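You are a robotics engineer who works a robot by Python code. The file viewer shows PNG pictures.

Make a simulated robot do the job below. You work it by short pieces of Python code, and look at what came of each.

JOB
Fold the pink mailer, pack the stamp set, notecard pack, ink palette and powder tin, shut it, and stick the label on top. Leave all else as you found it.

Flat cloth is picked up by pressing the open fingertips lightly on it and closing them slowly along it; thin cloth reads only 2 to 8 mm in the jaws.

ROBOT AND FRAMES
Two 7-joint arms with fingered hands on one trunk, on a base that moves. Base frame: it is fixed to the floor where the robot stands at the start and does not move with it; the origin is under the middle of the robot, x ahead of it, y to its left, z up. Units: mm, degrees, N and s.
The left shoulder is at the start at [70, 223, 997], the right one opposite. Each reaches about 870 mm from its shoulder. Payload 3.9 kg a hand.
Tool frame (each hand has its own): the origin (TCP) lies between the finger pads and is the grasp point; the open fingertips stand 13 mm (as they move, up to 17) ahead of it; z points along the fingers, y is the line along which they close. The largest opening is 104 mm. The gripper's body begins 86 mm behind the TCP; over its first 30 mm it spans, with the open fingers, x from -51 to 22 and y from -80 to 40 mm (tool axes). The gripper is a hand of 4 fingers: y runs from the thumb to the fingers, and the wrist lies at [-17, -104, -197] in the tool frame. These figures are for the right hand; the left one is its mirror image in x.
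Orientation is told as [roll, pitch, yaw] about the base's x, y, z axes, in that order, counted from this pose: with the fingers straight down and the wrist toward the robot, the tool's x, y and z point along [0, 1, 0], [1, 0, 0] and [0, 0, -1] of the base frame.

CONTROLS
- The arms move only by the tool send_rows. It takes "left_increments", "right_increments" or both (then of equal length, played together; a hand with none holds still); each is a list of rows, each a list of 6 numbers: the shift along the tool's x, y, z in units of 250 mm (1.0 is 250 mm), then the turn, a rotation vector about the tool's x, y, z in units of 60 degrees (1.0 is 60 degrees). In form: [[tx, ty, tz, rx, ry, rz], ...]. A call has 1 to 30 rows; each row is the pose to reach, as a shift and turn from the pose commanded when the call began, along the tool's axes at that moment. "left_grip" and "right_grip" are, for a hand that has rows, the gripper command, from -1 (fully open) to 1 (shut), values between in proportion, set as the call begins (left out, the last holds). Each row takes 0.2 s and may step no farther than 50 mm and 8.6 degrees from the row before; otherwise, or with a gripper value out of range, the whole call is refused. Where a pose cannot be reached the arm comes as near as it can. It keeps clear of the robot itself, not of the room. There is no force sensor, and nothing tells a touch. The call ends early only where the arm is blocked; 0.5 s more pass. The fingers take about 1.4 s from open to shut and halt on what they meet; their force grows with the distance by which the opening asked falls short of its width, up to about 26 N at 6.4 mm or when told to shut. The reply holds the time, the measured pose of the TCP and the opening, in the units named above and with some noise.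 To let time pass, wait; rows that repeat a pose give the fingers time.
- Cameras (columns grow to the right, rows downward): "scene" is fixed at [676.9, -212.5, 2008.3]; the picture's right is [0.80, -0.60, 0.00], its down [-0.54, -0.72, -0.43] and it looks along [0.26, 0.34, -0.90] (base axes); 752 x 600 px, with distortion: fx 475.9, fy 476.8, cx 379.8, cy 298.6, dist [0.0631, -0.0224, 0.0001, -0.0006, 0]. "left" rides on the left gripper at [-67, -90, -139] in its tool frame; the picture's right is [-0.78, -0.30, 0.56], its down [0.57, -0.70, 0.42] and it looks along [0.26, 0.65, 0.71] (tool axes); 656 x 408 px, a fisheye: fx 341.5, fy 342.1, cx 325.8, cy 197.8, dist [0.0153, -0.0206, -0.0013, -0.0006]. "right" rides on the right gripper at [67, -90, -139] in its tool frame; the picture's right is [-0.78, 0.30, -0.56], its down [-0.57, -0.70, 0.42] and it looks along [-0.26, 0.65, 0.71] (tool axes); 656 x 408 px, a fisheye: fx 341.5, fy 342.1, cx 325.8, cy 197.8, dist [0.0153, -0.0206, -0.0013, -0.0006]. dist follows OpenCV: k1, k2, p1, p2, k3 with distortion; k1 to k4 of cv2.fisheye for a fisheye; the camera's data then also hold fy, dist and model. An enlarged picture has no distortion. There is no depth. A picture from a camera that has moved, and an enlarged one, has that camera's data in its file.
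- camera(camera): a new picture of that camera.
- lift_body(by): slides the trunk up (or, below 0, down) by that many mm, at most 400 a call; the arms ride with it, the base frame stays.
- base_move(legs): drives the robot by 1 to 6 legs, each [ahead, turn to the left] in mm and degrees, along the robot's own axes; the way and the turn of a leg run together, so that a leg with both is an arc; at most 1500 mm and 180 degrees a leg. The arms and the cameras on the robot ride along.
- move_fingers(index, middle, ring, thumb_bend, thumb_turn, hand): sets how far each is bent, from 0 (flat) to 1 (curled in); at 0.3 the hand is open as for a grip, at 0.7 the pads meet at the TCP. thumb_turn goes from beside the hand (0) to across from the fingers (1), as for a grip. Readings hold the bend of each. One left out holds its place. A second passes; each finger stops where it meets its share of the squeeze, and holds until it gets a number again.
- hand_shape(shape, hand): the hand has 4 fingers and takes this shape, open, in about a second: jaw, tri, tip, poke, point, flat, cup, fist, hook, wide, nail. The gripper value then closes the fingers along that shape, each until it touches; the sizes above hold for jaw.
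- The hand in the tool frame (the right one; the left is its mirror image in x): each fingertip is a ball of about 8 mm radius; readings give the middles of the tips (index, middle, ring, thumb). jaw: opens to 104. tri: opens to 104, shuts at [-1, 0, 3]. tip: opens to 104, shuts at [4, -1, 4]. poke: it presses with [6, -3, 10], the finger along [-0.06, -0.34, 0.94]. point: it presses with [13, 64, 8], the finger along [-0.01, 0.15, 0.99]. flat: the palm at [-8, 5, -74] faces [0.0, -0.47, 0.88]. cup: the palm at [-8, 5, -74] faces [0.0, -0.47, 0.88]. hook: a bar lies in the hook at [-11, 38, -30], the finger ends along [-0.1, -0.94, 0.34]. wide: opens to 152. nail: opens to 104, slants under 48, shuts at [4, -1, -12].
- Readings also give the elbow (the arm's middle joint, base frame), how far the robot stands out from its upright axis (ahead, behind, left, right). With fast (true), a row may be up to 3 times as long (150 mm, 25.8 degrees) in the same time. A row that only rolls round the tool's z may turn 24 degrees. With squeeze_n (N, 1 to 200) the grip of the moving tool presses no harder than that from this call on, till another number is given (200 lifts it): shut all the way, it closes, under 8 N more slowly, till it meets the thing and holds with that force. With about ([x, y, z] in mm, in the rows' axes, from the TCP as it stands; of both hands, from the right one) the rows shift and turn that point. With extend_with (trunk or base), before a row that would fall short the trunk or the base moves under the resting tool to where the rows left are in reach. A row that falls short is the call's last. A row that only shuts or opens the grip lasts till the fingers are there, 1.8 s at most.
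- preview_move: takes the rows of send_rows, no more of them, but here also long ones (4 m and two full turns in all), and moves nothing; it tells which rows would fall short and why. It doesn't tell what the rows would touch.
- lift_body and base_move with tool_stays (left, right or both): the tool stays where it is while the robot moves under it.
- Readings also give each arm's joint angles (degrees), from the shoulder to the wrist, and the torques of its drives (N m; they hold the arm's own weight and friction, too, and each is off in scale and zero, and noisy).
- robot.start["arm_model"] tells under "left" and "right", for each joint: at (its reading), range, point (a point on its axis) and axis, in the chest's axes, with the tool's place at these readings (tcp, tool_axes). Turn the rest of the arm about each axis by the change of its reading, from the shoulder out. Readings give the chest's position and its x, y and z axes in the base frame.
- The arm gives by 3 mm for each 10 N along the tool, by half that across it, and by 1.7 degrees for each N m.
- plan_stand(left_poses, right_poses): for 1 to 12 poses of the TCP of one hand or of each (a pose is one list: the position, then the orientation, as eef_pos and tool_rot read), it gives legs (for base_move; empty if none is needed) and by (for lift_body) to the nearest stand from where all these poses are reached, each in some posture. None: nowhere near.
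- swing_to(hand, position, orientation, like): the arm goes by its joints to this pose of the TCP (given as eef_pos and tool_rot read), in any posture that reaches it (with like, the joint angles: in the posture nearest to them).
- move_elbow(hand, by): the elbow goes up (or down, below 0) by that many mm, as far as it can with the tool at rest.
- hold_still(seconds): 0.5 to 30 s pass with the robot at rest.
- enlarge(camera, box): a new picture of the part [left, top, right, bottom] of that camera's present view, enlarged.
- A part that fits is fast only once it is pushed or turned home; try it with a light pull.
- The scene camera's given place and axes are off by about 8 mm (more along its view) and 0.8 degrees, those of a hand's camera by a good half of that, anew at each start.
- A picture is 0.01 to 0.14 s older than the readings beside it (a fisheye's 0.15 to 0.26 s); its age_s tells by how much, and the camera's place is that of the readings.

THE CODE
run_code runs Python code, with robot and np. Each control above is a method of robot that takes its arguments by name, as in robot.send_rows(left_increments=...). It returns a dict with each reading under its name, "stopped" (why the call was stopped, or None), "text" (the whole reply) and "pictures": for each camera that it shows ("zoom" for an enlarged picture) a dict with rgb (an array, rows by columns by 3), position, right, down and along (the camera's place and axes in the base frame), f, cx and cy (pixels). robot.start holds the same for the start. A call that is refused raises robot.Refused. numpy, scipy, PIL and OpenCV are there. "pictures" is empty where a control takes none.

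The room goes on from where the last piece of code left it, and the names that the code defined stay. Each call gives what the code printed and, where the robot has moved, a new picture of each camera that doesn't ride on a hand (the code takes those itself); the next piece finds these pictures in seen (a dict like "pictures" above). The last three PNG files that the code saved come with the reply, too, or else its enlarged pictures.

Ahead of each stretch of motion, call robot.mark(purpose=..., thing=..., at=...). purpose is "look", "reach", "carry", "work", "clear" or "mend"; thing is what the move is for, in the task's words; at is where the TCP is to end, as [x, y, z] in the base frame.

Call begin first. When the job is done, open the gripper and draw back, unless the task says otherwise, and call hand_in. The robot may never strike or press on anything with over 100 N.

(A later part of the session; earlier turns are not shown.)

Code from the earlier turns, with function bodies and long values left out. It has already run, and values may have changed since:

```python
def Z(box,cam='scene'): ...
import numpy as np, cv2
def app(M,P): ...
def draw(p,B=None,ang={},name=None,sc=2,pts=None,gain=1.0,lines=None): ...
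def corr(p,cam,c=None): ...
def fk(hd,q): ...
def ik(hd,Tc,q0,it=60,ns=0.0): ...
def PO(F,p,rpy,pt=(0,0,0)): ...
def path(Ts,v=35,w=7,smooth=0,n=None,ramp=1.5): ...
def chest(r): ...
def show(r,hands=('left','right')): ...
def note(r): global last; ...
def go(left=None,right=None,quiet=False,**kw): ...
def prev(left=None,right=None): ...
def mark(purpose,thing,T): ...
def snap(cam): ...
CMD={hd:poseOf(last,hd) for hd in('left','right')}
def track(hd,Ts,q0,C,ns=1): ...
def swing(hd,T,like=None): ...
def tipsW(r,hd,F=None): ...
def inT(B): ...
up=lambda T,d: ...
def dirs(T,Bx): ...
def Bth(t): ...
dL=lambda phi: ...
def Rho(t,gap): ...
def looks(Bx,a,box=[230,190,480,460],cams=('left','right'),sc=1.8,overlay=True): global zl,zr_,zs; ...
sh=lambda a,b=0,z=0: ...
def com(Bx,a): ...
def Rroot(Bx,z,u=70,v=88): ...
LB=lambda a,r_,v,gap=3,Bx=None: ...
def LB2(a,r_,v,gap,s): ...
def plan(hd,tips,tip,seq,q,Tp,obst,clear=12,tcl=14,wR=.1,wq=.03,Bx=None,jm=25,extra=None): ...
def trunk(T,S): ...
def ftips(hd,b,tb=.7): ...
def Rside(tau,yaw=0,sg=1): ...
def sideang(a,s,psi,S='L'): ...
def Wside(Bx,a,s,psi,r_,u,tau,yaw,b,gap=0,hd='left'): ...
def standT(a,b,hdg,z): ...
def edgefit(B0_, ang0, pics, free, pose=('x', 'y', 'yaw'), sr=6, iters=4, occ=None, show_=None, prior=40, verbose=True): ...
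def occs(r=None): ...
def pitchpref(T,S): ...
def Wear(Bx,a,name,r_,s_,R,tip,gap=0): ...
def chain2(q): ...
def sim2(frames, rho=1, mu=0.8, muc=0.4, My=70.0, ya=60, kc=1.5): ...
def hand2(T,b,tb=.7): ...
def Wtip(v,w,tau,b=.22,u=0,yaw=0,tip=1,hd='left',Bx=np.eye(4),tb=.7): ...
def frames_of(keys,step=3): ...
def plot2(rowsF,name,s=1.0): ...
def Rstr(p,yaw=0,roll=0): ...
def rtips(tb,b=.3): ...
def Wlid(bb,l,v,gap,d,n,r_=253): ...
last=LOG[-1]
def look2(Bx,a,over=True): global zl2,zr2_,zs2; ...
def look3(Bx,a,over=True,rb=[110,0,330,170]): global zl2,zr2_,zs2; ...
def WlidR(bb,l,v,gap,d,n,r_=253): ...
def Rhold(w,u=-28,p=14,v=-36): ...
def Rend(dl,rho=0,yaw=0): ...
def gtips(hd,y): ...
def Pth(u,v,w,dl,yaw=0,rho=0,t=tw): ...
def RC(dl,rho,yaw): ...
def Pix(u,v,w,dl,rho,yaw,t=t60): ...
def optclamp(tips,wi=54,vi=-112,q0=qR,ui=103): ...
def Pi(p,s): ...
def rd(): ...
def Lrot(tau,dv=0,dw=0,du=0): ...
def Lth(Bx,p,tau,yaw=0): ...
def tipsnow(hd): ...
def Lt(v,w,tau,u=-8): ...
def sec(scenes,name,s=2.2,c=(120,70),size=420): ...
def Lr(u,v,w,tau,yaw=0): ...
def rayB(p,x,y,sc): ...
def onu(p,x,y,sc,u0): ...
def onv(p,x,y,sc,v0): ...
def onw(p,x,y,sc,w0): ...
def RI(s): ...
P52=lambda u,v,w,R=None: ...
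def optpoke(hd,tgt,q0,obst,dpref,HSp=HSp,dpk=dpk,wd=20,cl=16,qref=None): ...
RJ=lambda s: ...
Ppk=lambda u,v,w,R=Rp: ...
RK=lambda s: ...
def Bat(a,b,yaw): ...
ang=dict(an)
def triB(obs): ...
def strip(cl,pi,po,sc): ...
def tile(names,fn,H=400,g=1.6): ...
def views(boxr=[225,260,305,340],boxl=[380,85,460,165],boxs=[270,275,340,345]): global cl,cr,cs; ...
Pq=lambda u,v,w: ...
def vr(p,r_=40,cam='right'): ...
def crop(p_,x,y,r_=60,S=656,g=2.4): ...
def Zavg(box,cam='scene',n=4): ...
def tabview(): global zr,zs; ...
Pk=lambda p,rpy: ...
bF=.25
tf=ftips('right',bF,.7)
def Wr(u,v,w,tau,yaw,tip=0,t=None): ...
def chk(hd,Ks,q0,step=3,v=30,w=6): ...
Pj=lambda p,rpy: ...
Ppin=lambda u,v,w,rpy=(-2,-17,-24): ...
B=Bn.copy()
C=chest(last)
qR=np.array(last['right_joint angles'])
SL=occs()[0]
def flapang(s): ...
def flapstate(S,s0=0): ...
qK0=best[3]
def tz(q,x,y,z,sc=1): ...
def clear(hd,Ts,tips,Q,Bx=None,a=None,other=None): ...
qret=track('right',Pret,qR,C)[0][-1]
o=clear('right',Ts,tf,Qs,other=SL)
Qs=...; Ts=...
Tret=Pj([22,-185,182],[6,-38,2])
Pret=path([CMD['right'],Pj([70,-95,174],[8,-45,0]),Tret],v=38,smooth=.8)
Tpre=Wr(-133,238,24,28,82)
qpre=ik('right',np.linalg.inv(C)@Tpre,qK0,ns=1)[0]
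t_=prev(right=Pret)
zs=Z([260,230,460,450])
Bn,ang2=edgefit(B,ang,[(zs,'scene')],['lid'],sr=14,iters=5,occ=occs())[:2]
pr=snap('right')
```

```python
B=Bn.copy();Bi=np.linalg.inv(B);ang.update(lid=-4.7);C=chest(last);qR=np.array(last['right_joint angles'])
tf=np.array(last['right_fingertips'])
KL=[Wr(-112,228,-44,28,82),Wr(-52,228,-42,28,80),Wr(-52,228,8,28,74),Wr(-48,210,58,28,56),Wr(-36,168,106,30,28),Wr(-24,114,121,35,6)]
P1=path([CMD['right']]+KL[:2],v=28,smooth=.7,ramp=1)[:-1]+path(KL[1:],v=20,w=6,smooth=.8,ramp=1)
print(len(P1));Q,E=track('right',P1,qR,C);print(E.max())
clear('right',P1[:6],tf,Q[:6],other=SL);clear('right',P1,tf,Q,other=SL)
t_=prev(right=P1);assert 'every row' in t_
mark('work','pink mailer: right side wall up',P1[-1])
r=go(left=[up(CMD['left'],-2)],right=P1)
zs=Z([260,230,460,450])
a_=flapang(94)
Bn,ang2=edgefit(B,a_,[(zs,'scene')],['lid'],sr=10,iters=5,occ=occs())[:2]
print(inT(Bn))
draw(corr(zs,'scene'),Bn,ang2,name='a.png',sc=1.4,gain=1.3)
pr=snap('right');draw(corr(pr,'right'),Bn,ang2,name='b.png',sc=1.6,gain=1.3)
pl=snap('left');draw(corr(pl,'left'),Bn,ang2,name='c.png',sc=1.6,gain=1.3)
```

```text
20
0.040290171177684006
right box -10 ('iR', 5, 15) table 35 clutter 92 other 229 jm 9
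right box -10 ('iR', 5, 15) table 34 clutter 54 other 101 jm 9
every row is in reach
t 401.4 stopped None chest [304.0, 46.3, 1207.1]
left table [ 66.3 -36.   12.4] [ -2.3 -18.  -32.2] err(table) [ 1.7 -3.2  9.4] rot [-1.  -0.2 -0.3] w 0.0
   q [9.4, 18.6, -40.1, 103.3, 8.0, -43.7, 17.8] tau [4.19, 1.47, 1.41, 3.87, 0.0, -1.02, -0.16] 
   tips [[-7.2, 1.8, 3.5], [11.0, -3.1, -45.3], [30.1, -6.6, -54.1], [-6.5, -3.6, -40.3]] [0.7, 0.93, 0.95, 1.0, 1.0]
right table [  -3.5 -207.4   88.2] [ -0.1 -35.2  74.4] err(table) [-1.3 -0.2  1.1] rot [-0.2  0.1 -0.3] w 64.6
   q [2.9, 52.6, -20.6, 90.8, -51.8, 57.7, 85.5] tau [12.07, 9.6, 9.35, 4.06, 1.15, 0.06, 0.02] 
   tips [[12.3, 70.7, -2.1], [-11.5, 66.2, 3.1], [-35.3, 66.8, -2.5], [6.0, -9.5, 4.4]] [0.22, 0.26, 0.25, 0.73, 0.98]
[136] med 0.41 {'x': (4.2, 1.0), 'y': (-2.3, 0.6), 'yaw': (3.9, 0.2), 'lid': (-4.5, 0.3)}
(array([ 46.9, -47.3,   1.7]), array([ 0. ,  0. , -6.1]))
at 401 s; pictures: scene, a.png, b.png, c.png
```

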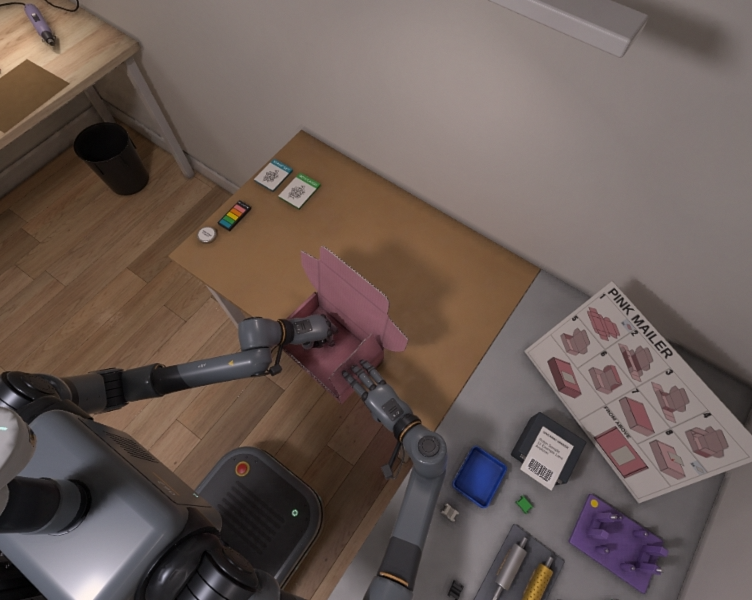

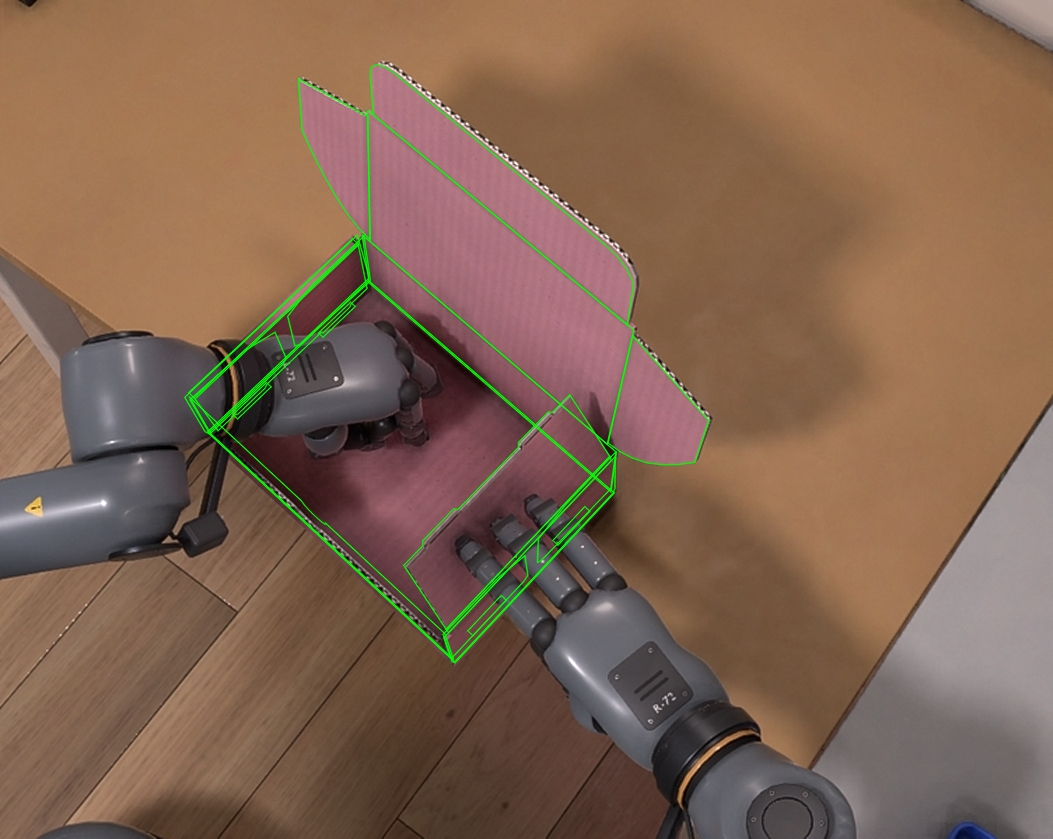

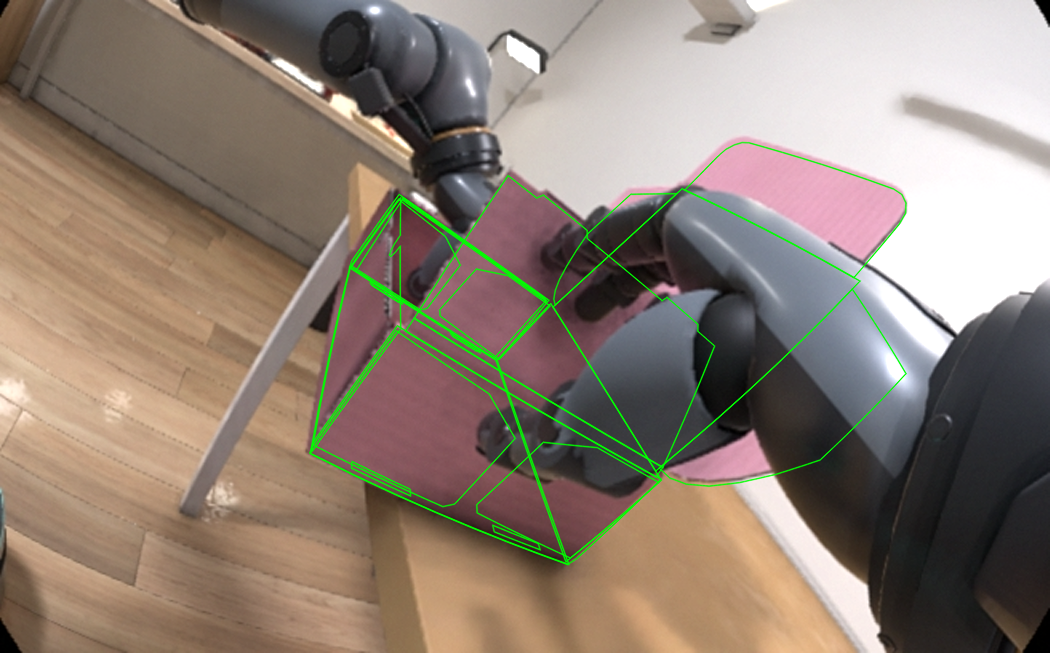

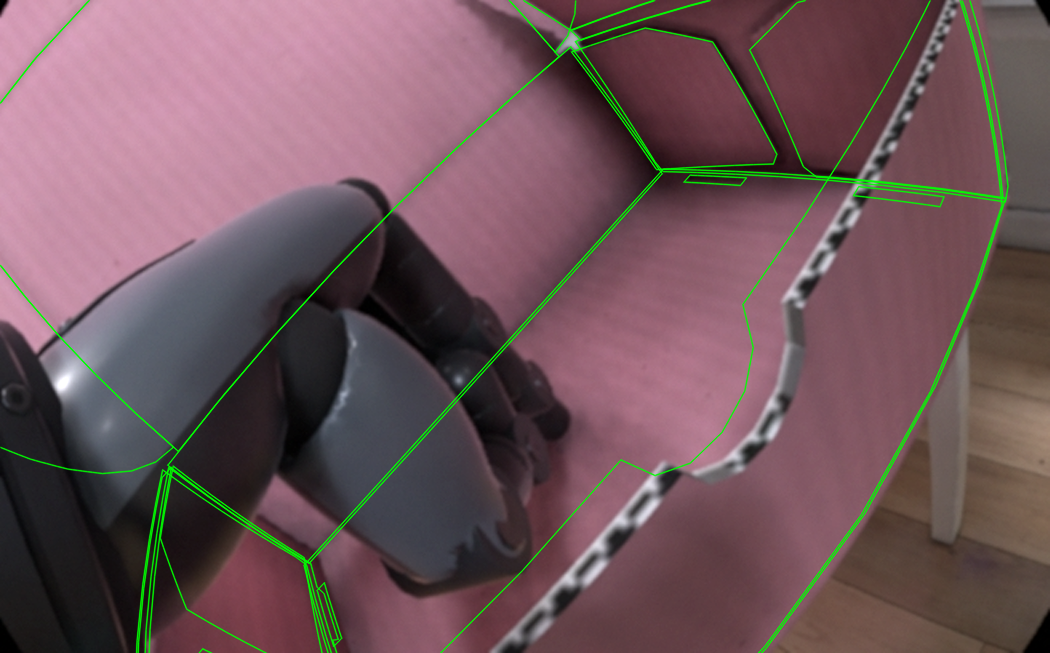

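```python
B=Bn.copy();Bi=np.linalg.inv(B);ang.update(F=86,eFR=90,eBR=90,sR=90);qR=np.array(last['right_joint angles']);SL=occs()[0]
tf=np.array(last['right_fingertips']);print(tipsW(last,'right',B).round(0))
Rt=lambda v,w,tau,u=-13,t=None:PO(B,[u,-v,w],Rside(tau,0,-1),(tf if t is None else t)[3])
KR=[CMD['right'],Rt(150,66,39),Rt(126.5,54,41),Rt(126,39,35),Rt(126,25,28)]
for T in KR[1:]: print(app(Bi@T,tf).round(0).tolist())
P2=path(KR,v=12,w=5,smooth=.6,ramp=1);print(len(P2))
Q,E=track('right',P2,qR,C);print(E.max());clear('right',P2,tf,Q,a=flapang(200),other=SL)
t_=prev(right=P2);assert 'every row' in t_
mark('work','pink mailer: roll the right inner wall',P2[-1])
r=go(right=P2);print(tipsW(r,'right',B).round(0))
def look3(a_,free=['lid'],box=[260,230,460,450],sr=10,cams=('right','left'),fit=True,pose=('x','y','yaw')):
    global zs,pl,pr,Bn,ang2
    zs=Z(box)
    if fit: Bn,ang2=edgefit(B,a_,[(zs,'scene')],free,pose=pose,sr=sr,iters=5,occ=occs())[:2];print(inT(Bn))
    else: Bn,ang2=B,a_
    draw(corr(zs,'scene'),Bn,ang2,name='a.png',sc=1.4,gain=1.3)
    if 'right' in cams: pr=snap('right');draw(corr(pr,'right'),Bn,ang2,name='b.png',sc=1.6,gain=1.3)
    if 'left' in cams: pl=snap('left');draw(corr(pl,'left'),Bn,ang2,name='c.png',sc=1.6,gain=1.3)
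look3(dict(ang,rR=55,iR=60))
```

```text
[[ -36. -107.  129.]
 [ -12. -111.  122.]
 [  11. -118.  127.]
 [ -40. -169.   77.]]
[[-19.0, -92.0, 122.0], [4.0, -92.0, 115.0], [28.0, -95.0, 119.0], [-13.0, -150.0, 66.0]]
[[-19.0, -70.0, 112.0], [4.0, -70.0, 105.0], [28.0, -73.0, 109.0], [-13.0, -126.0, 54.0]]
[[-19.0, -64.0, 90.0], [4.0, -65.0, 83.0], [28.0, -67.0, 88.0], [-13.0, -126.0, 39.0]]
[[-19.0, -58.0, 68.0], [4.0, -60.0, 62.0], [28.0, -62.0, 67.0], [-13.0, -126.0, 25.0]]
9
2.784989884224151e-06
right box -3 ('sR', 8, 3) table 19 clutter 46 other 44 jm 45
every row is in reach
t 403.7 stopped None chest [303.6, 46.0, 1207.1]
right table [  27.3 -168.6   35.7] [  0.1 -28.2  84. ] err(table) [ 0.1 -3.   0.7] rot [-0.2  0.2 -0.1] w 57.2
   q [19.6, 46.4, -33.9, 74.8, -57.7, 63.2, 83.2] tau [15.11, 5.93, 6.94, 4.24, 0.81, -0.2, -0.05] 
   tips [[13.7, 64.1, 1.2], [-11.2, 69.2, 1.4], [-35.3, 66.8, -2.5], [6.0, -7.6, 1.1]] [0.27, 0.25, 0.25, 0.69, 0.98]
[[ -20.  -66.   63.]
 [   4.  -61.   65.]
 [  29.  -65.   68.]
 [ -13. -129.   29.]]
[137] med 0.35 {'x': (-1.0, 1.0), 'y': (1.1, 0.6), 'yaw': (-0.2, 0.2), 'lid': (-4.2, 0.3)}
(array([ 46. , -46.2,   1.7]), array([ 0. ,  0. , -6.3]))
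at 404 s; pictures: scene, a.png, b.png, c.png
```

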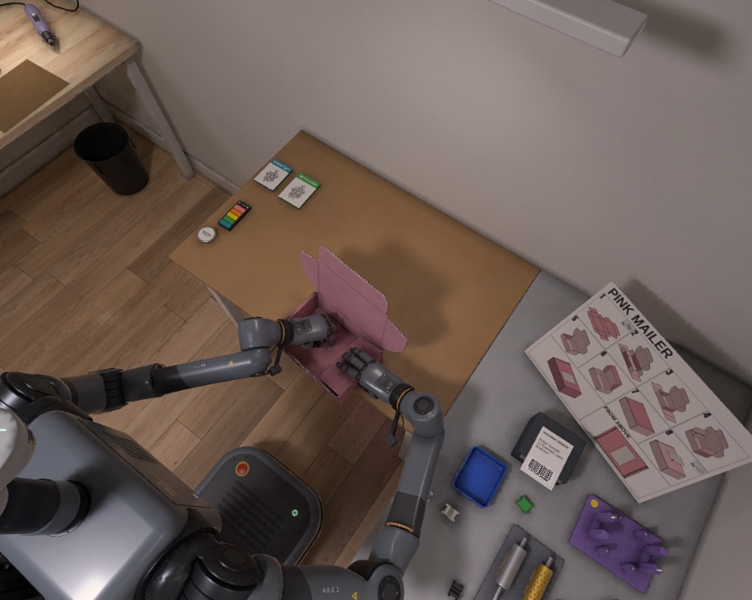

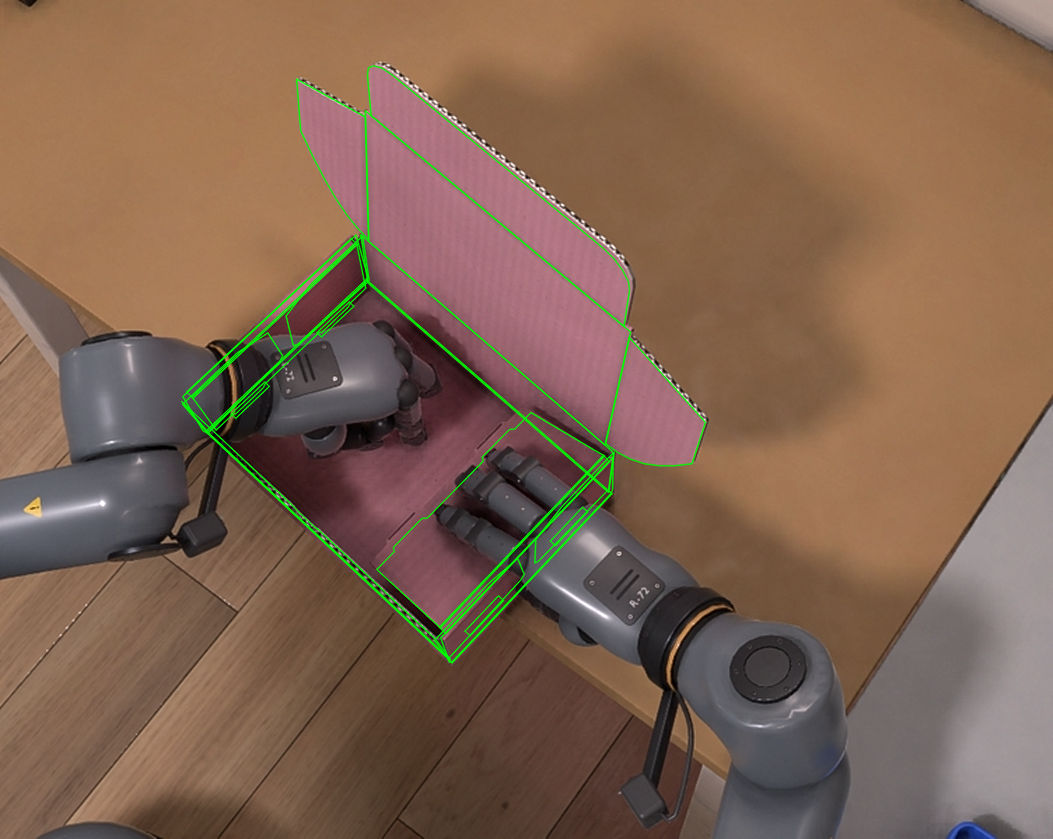

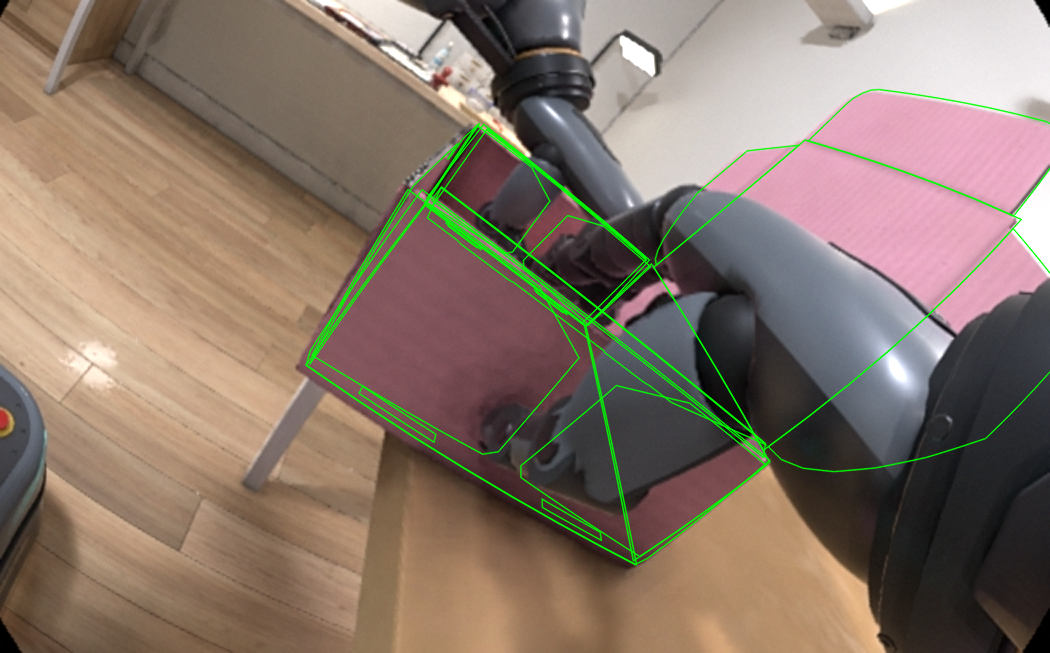

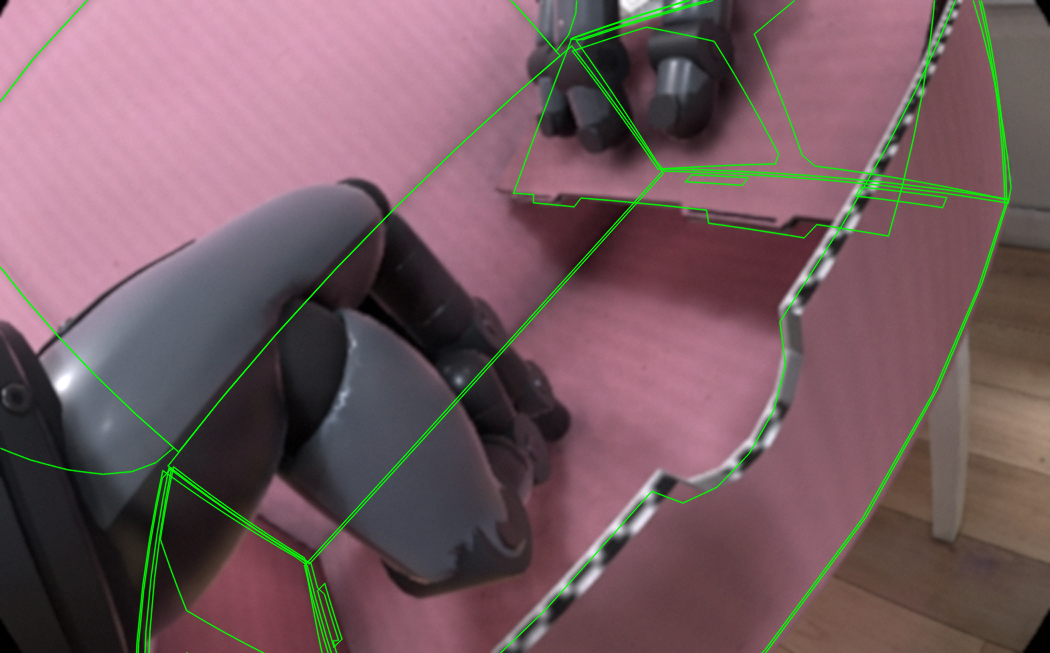

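```python
r=note(robot.move_fingers(hand='right',index=.58,middle=.58,ring=.58));show(r,['right']);print(tipsW(r,'right',B).round(0))
look3(dict(ang,rR=65,iR=90))
```

```text
t 404.9 stopped None chest [303.5, 46.1, 1207.1]
right table [  27.7 -168.1   35.7] [ -0.1 -28.   84.2] err(table) [ 0.5 -2.5  0.7] rot [-0.   0.1 -0.3] w 44.2
   q [19.8, 46.4, -34.0, 74.8, -57.9, 63.2, 83.4] tau [15.37, 5.79, 6.85, 3.93, 1.01, -0.19, 0.06] 
   tips [[10.7, 50.8, 5.2], [-10.6, 35.6, 5.9], [-31.4, 33.4, 4.3], [6.0, -7.6, 1.1]] [0.35, 0.48, 0.48, 0.68, 0.98]
[[ -17.  -75.   53.]
 [   4.  -88.   46.]
 [  25.  -90.   46.]
 [ -12. -128.   29.]]
[137] med 0.34 {'x': (-1.2, 0.9), 'y': (1.2, 0.6), 'yaw': (-0.2, 0.2), 'lid': (-4.1, 0.3)}
(array([ 45.8, -46.1,   1.7]), array([ 0. ,  0. , -6.3]))
at 405 s; pictures: scene, a.png, b.png, c.png
```

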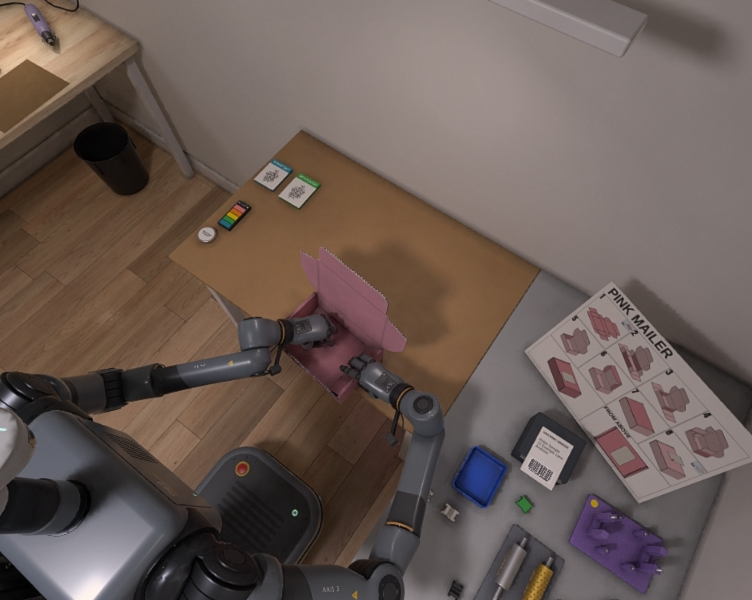

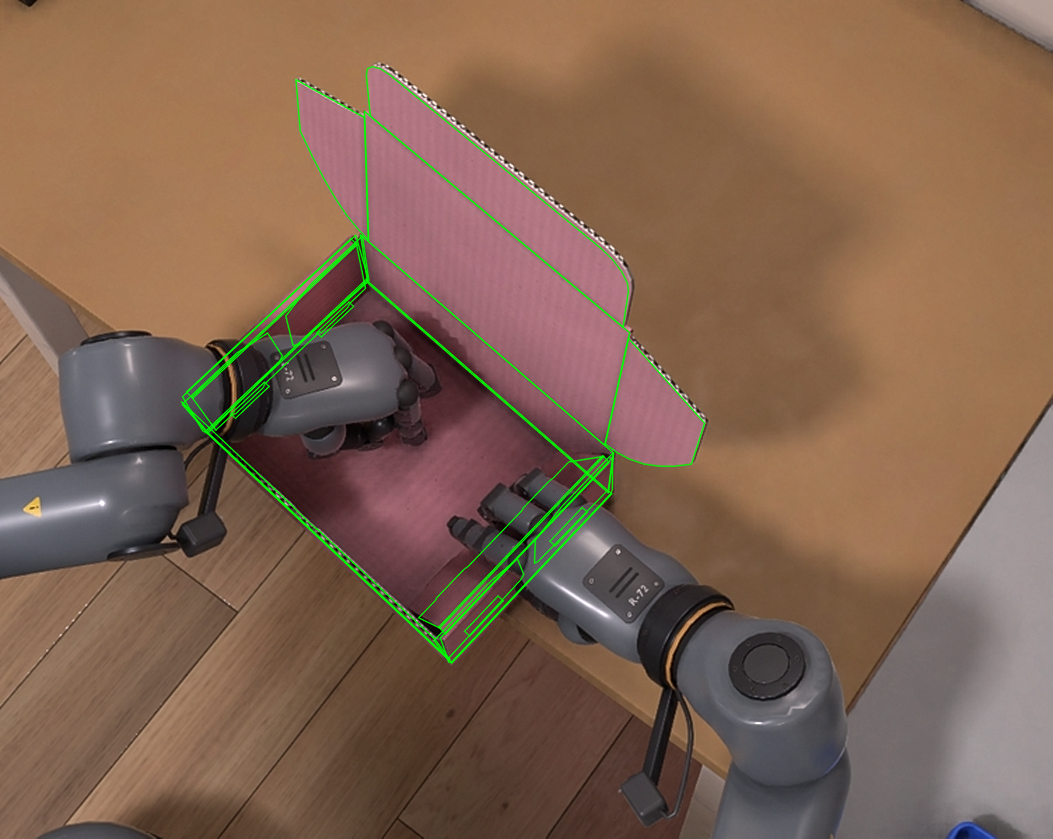

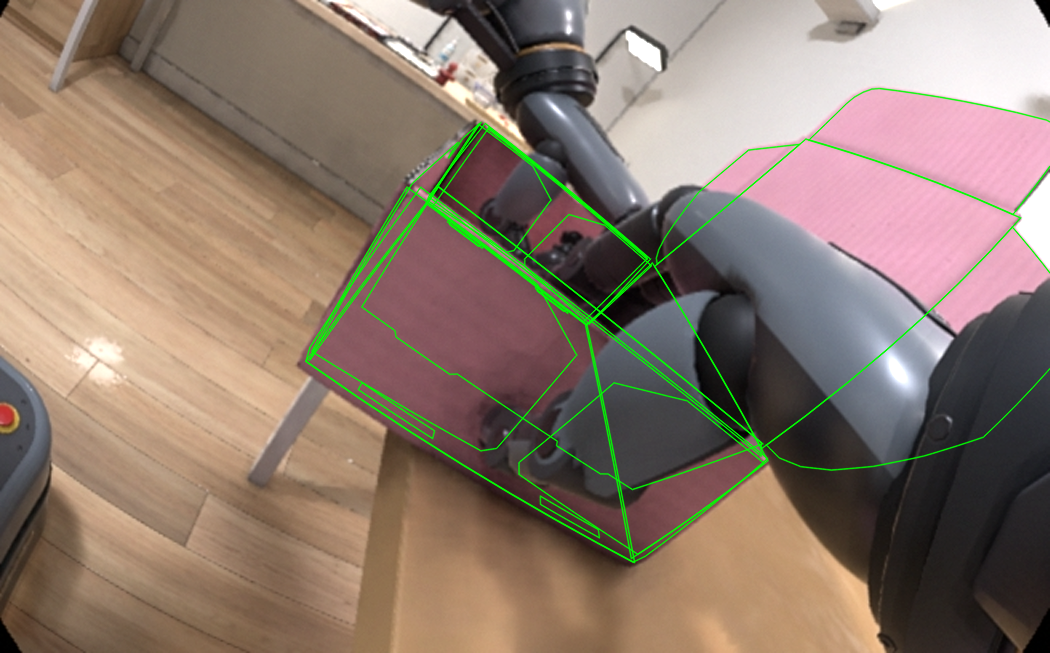

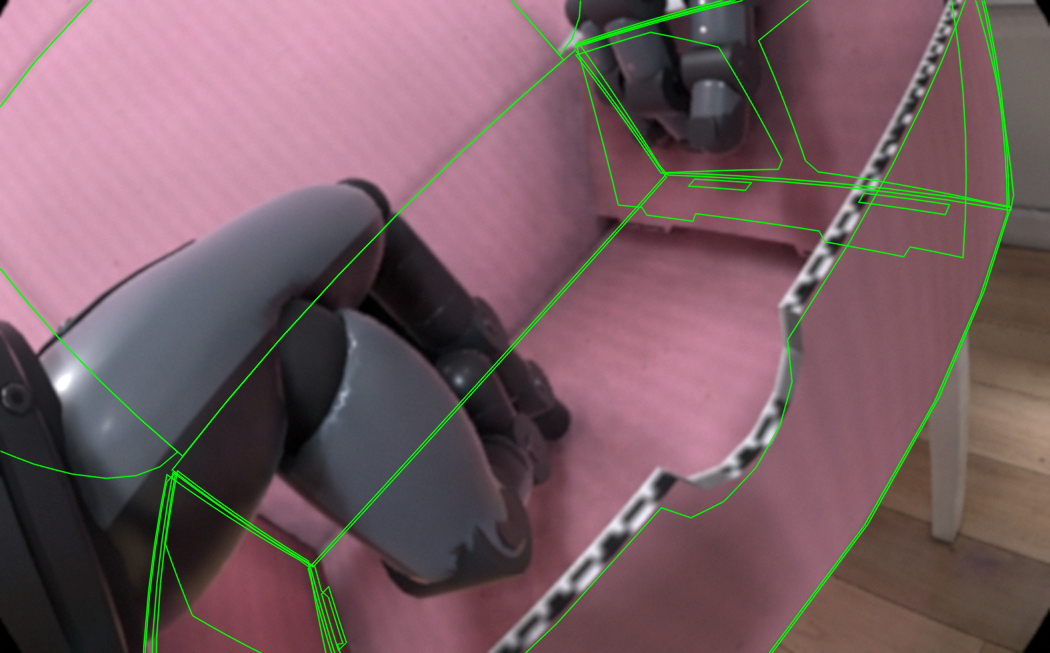

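```python
B=Bn.copy();Bi=np.linalg.inv(B)
Rp=lambda v,w,tau,u=-6:PO(B,[u,-v,w],Rside(tau,0,-1))
print((Bi@CMD['right'])[:3,3])
P3=path([CMD['right'],Rp(116,30,15),Rp(116.5,27,4)],v=6,w=4.5,smooth=.5,ramp=1);print(len(P3))
mark('work','pink mailer: right inner wall out against the ears',P3[-1])
r=go(right=P3+P3[-1:],right_grip=1,squeeze_n=16);print(tipsW(r,'right',B).round(0))
look3(dict(ang,rR=64,iR=116))
zl=Z([340,0,600,200],'left');draw(corr(zl,'left'),None,name='c.png',sc=1.4,gain=1.6)
```

```text
[  -5.3 -120.9   33.3]
7
t 407.2 stopped None chest [303.9, 47.0, 1207.7]
right table [  27.1 -160.    29.7] [-0.2 -4.1 83.4] err(table) [0.1 1.2 1. ] rot [-0.1 -0.2  0.2] w 41.0
   q [32.4, 53.6, -46.4, 83.1, -78.0, 57.6, 109.0] tau [15.61, 9.97, 11.27, 1.63, 0.98, -0.08, 0.01] 
   tips [[9.9, 29.7, 3.9], [-10.7, 33.1, 3.9], [-32.4, 28.8, 0.5], [0.6, -25.8, 3.0]] [0.53, 0.51, 0.54, 0.54, 1.0]
[[ -16.  -85.   26.]
 [   5.  -82.   27.]
 [  26.  -87.   30.]
 [  -7. -141.   23.]]
[137] med 0.3 {'x': (-0.3, 1.0), 'y': (-0.2, 0.6), 'yaw': (0.0, 0.2), 'lid': (-3.8, 0.3)}
(array([ 45.5, -46.2,   1.7]), array([ 0. ,  0. , -6.3]))
at 408 s; pictures: scene, a.png, b.png, c.png
```

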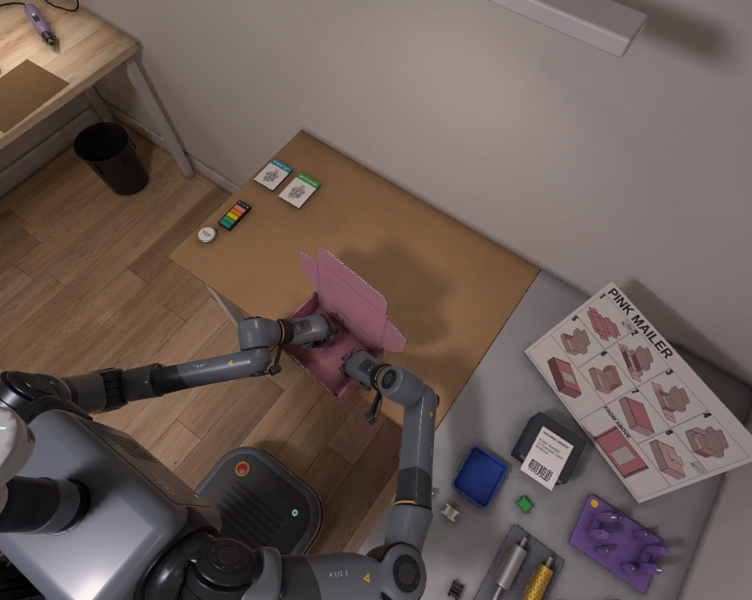

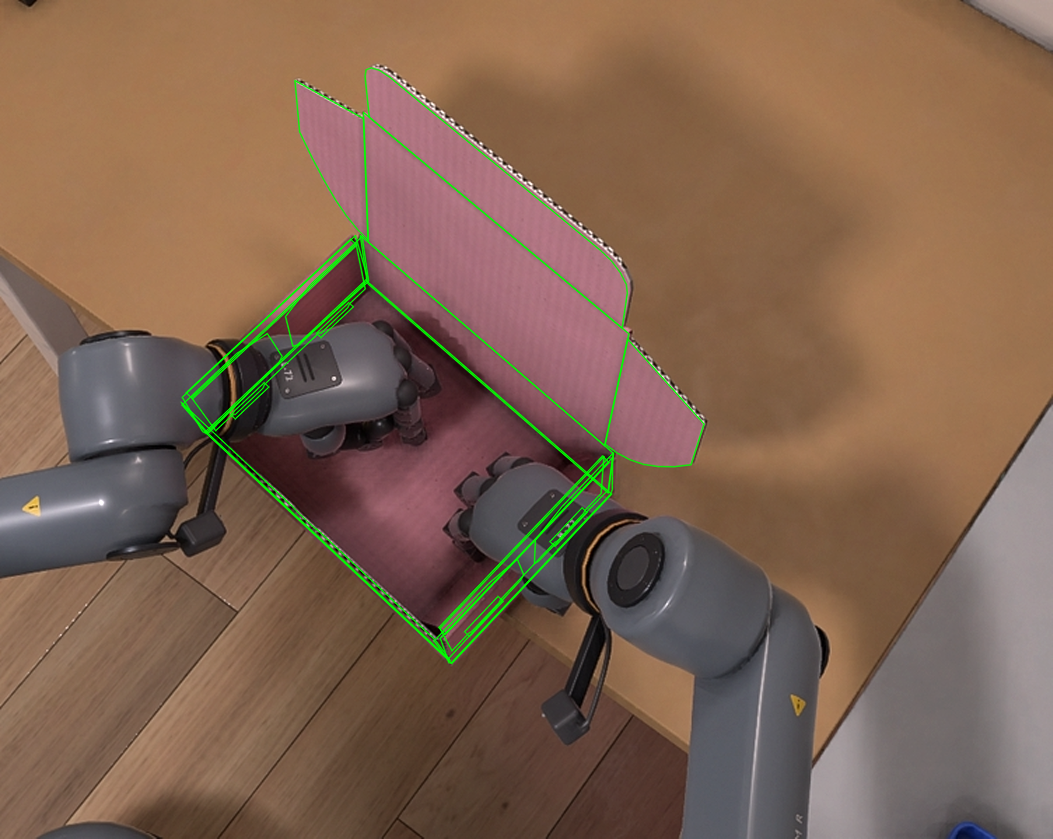

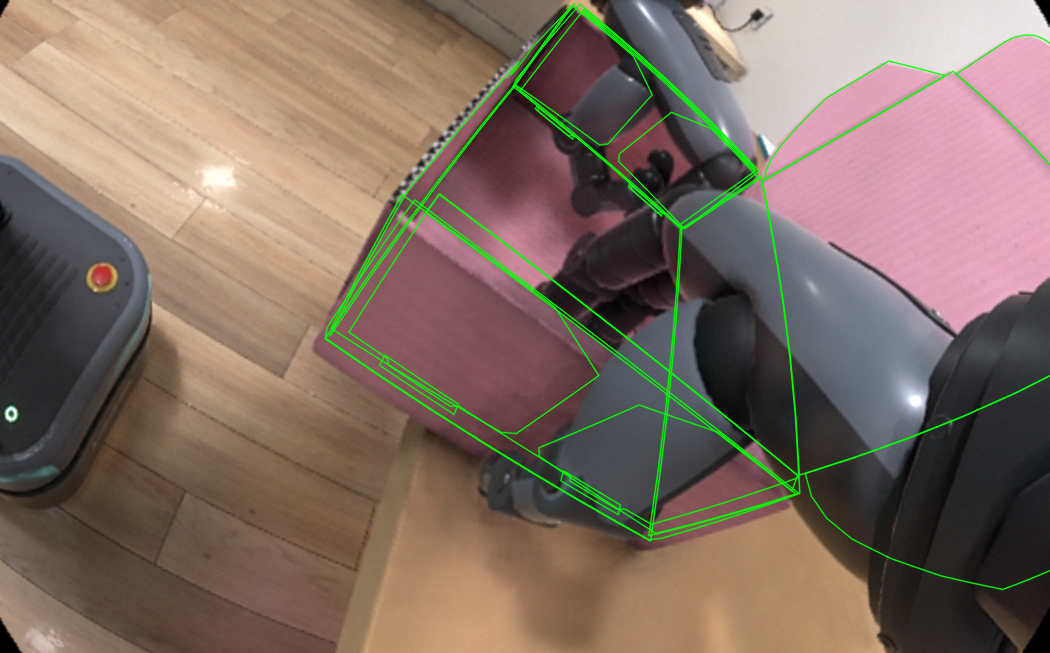

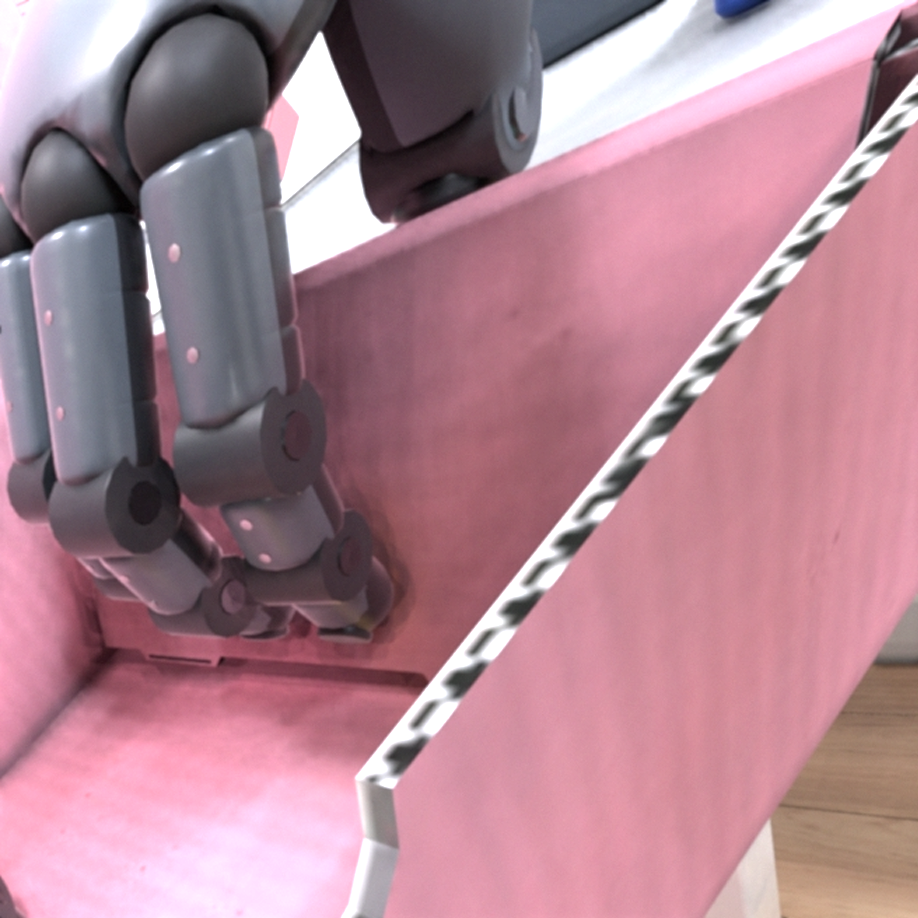

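```python
zl=Z([550,0,640,90],'left');zr=Z([215,95,305,185],'right');zs=Zavg([320,375,364,410],n=2)
tile([zl,zr],'a.png',H=656,g=1.5);tile([zs],'b.png',H=656,g=1.8)
print(tipsnow('right').round(0))
```

```text
[[ 10.  25.   2.]
 [-11.  26.   3.]
 [-32.  26.  -0.]
 [  1. -12.  -0.]]
at 408 s; pictures: scene, a.png, b.png
```

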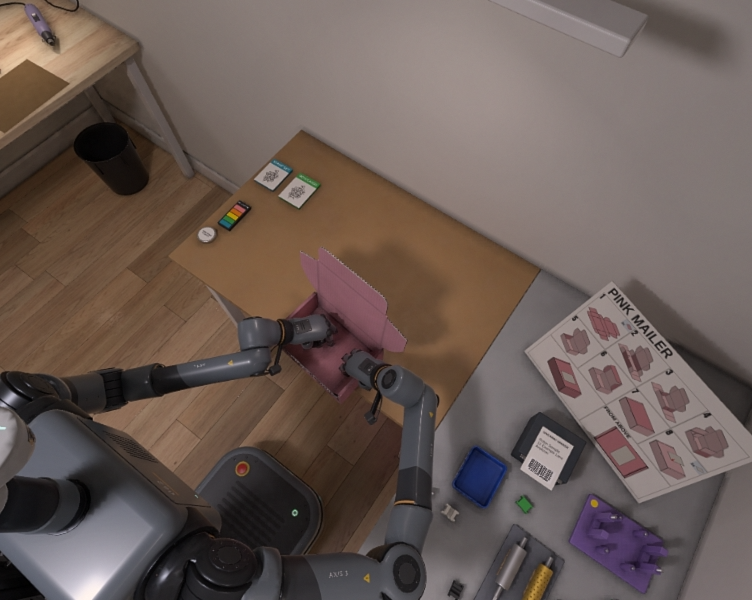

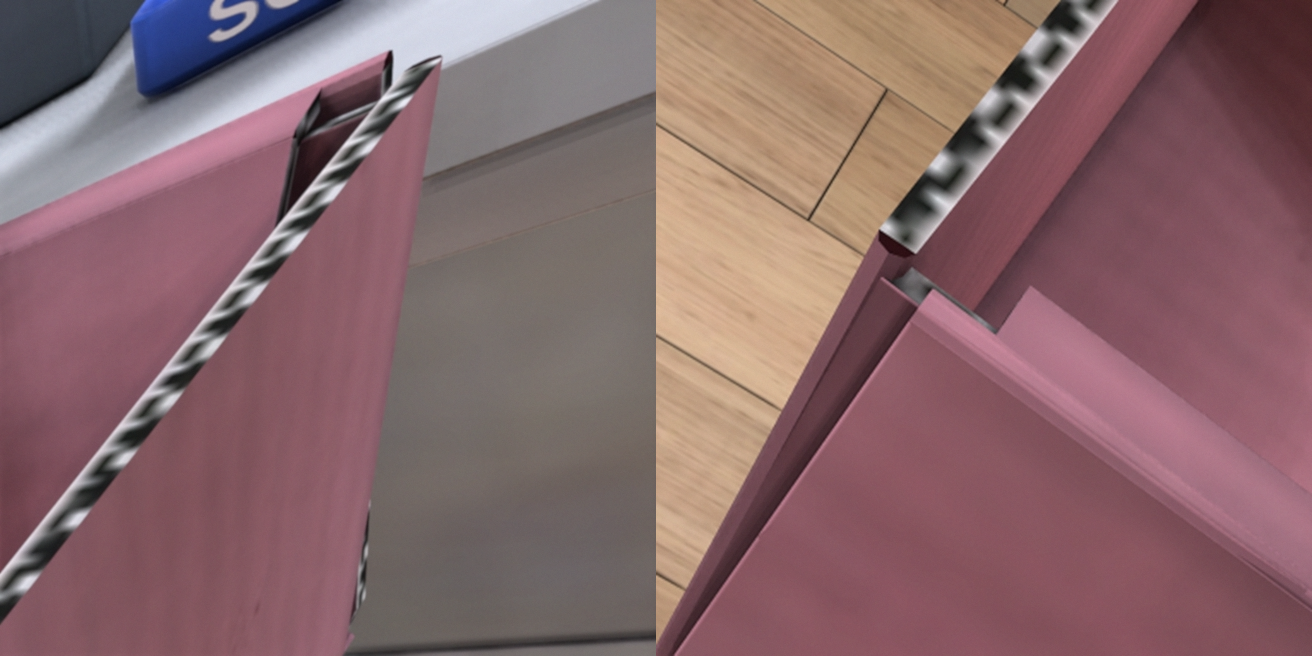

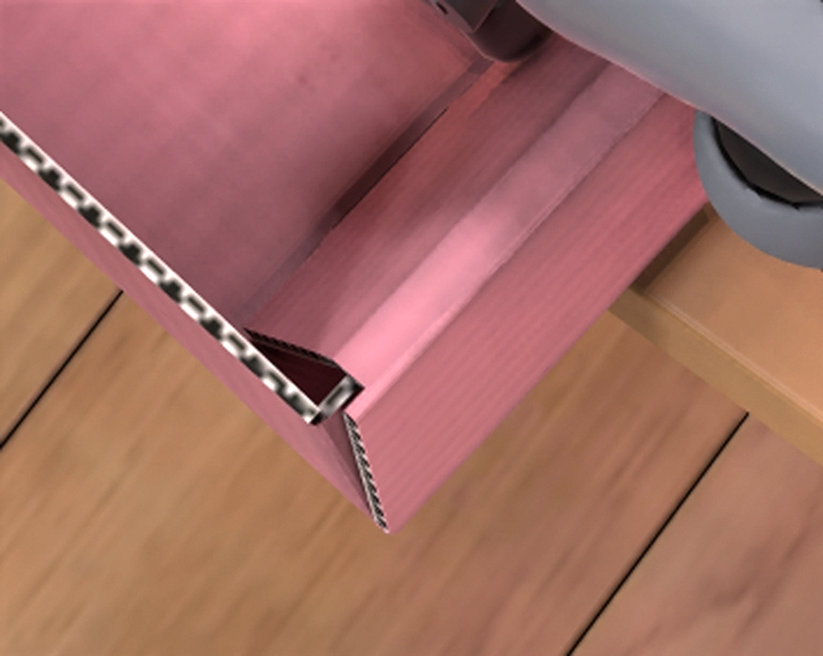

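```python
r=go(right=[CMD['right']]*4,right_grip=1,squeeze_n=200);print(tipsW(r,'right',B).round(0))
zl=Z([340,0,600,200],'left');zr=Z([215,95,305,185],'right');zs=Zavg([320,375,364,410],n=2)
tile([zl,zr],'a.png',H=656,g=1.5);tile([zs],'b.png',H=656,g=1.8)
print(tipsnow('right').round(0))
```

```text
t 408.9 stopped None chest [303.5, 44.7, 1208.0]
right table [  27.5 -164.5   27.5] [-0.1 -3.9 83.3] err(table) [ 0.5 -3.3 -1.2] rot [ 0.1 -0.1  0.3] w 21.7
   q [32.2, 53.7, -46.3, 83.0, -78.0, 57.7, 108.9] tau [18.88, 4.69, 12.87, 4.3, 2.42, -0.67, 0.04] 
   tips [[8.0, 17.5, 3.2], [-11.1, 19.1, 2.2], [-31.3, 20.5, -0.7], [0.4, -10.2, -0.5]] [0.64, 0.63, 0.62, 0.64, 1.0]
[[ -13. -102.   24.]
 [   6. -101.   25.]
 [  26. -100.   28.]
 [  -6. -130.   26.]]
[[  8.  14.   3.]
 [-11.  15.   2.]
 [-31.  17.  -1.]
 [ -0.  -4.   0.]]
at 409 s; pictures: scene, a.png, b.png
```

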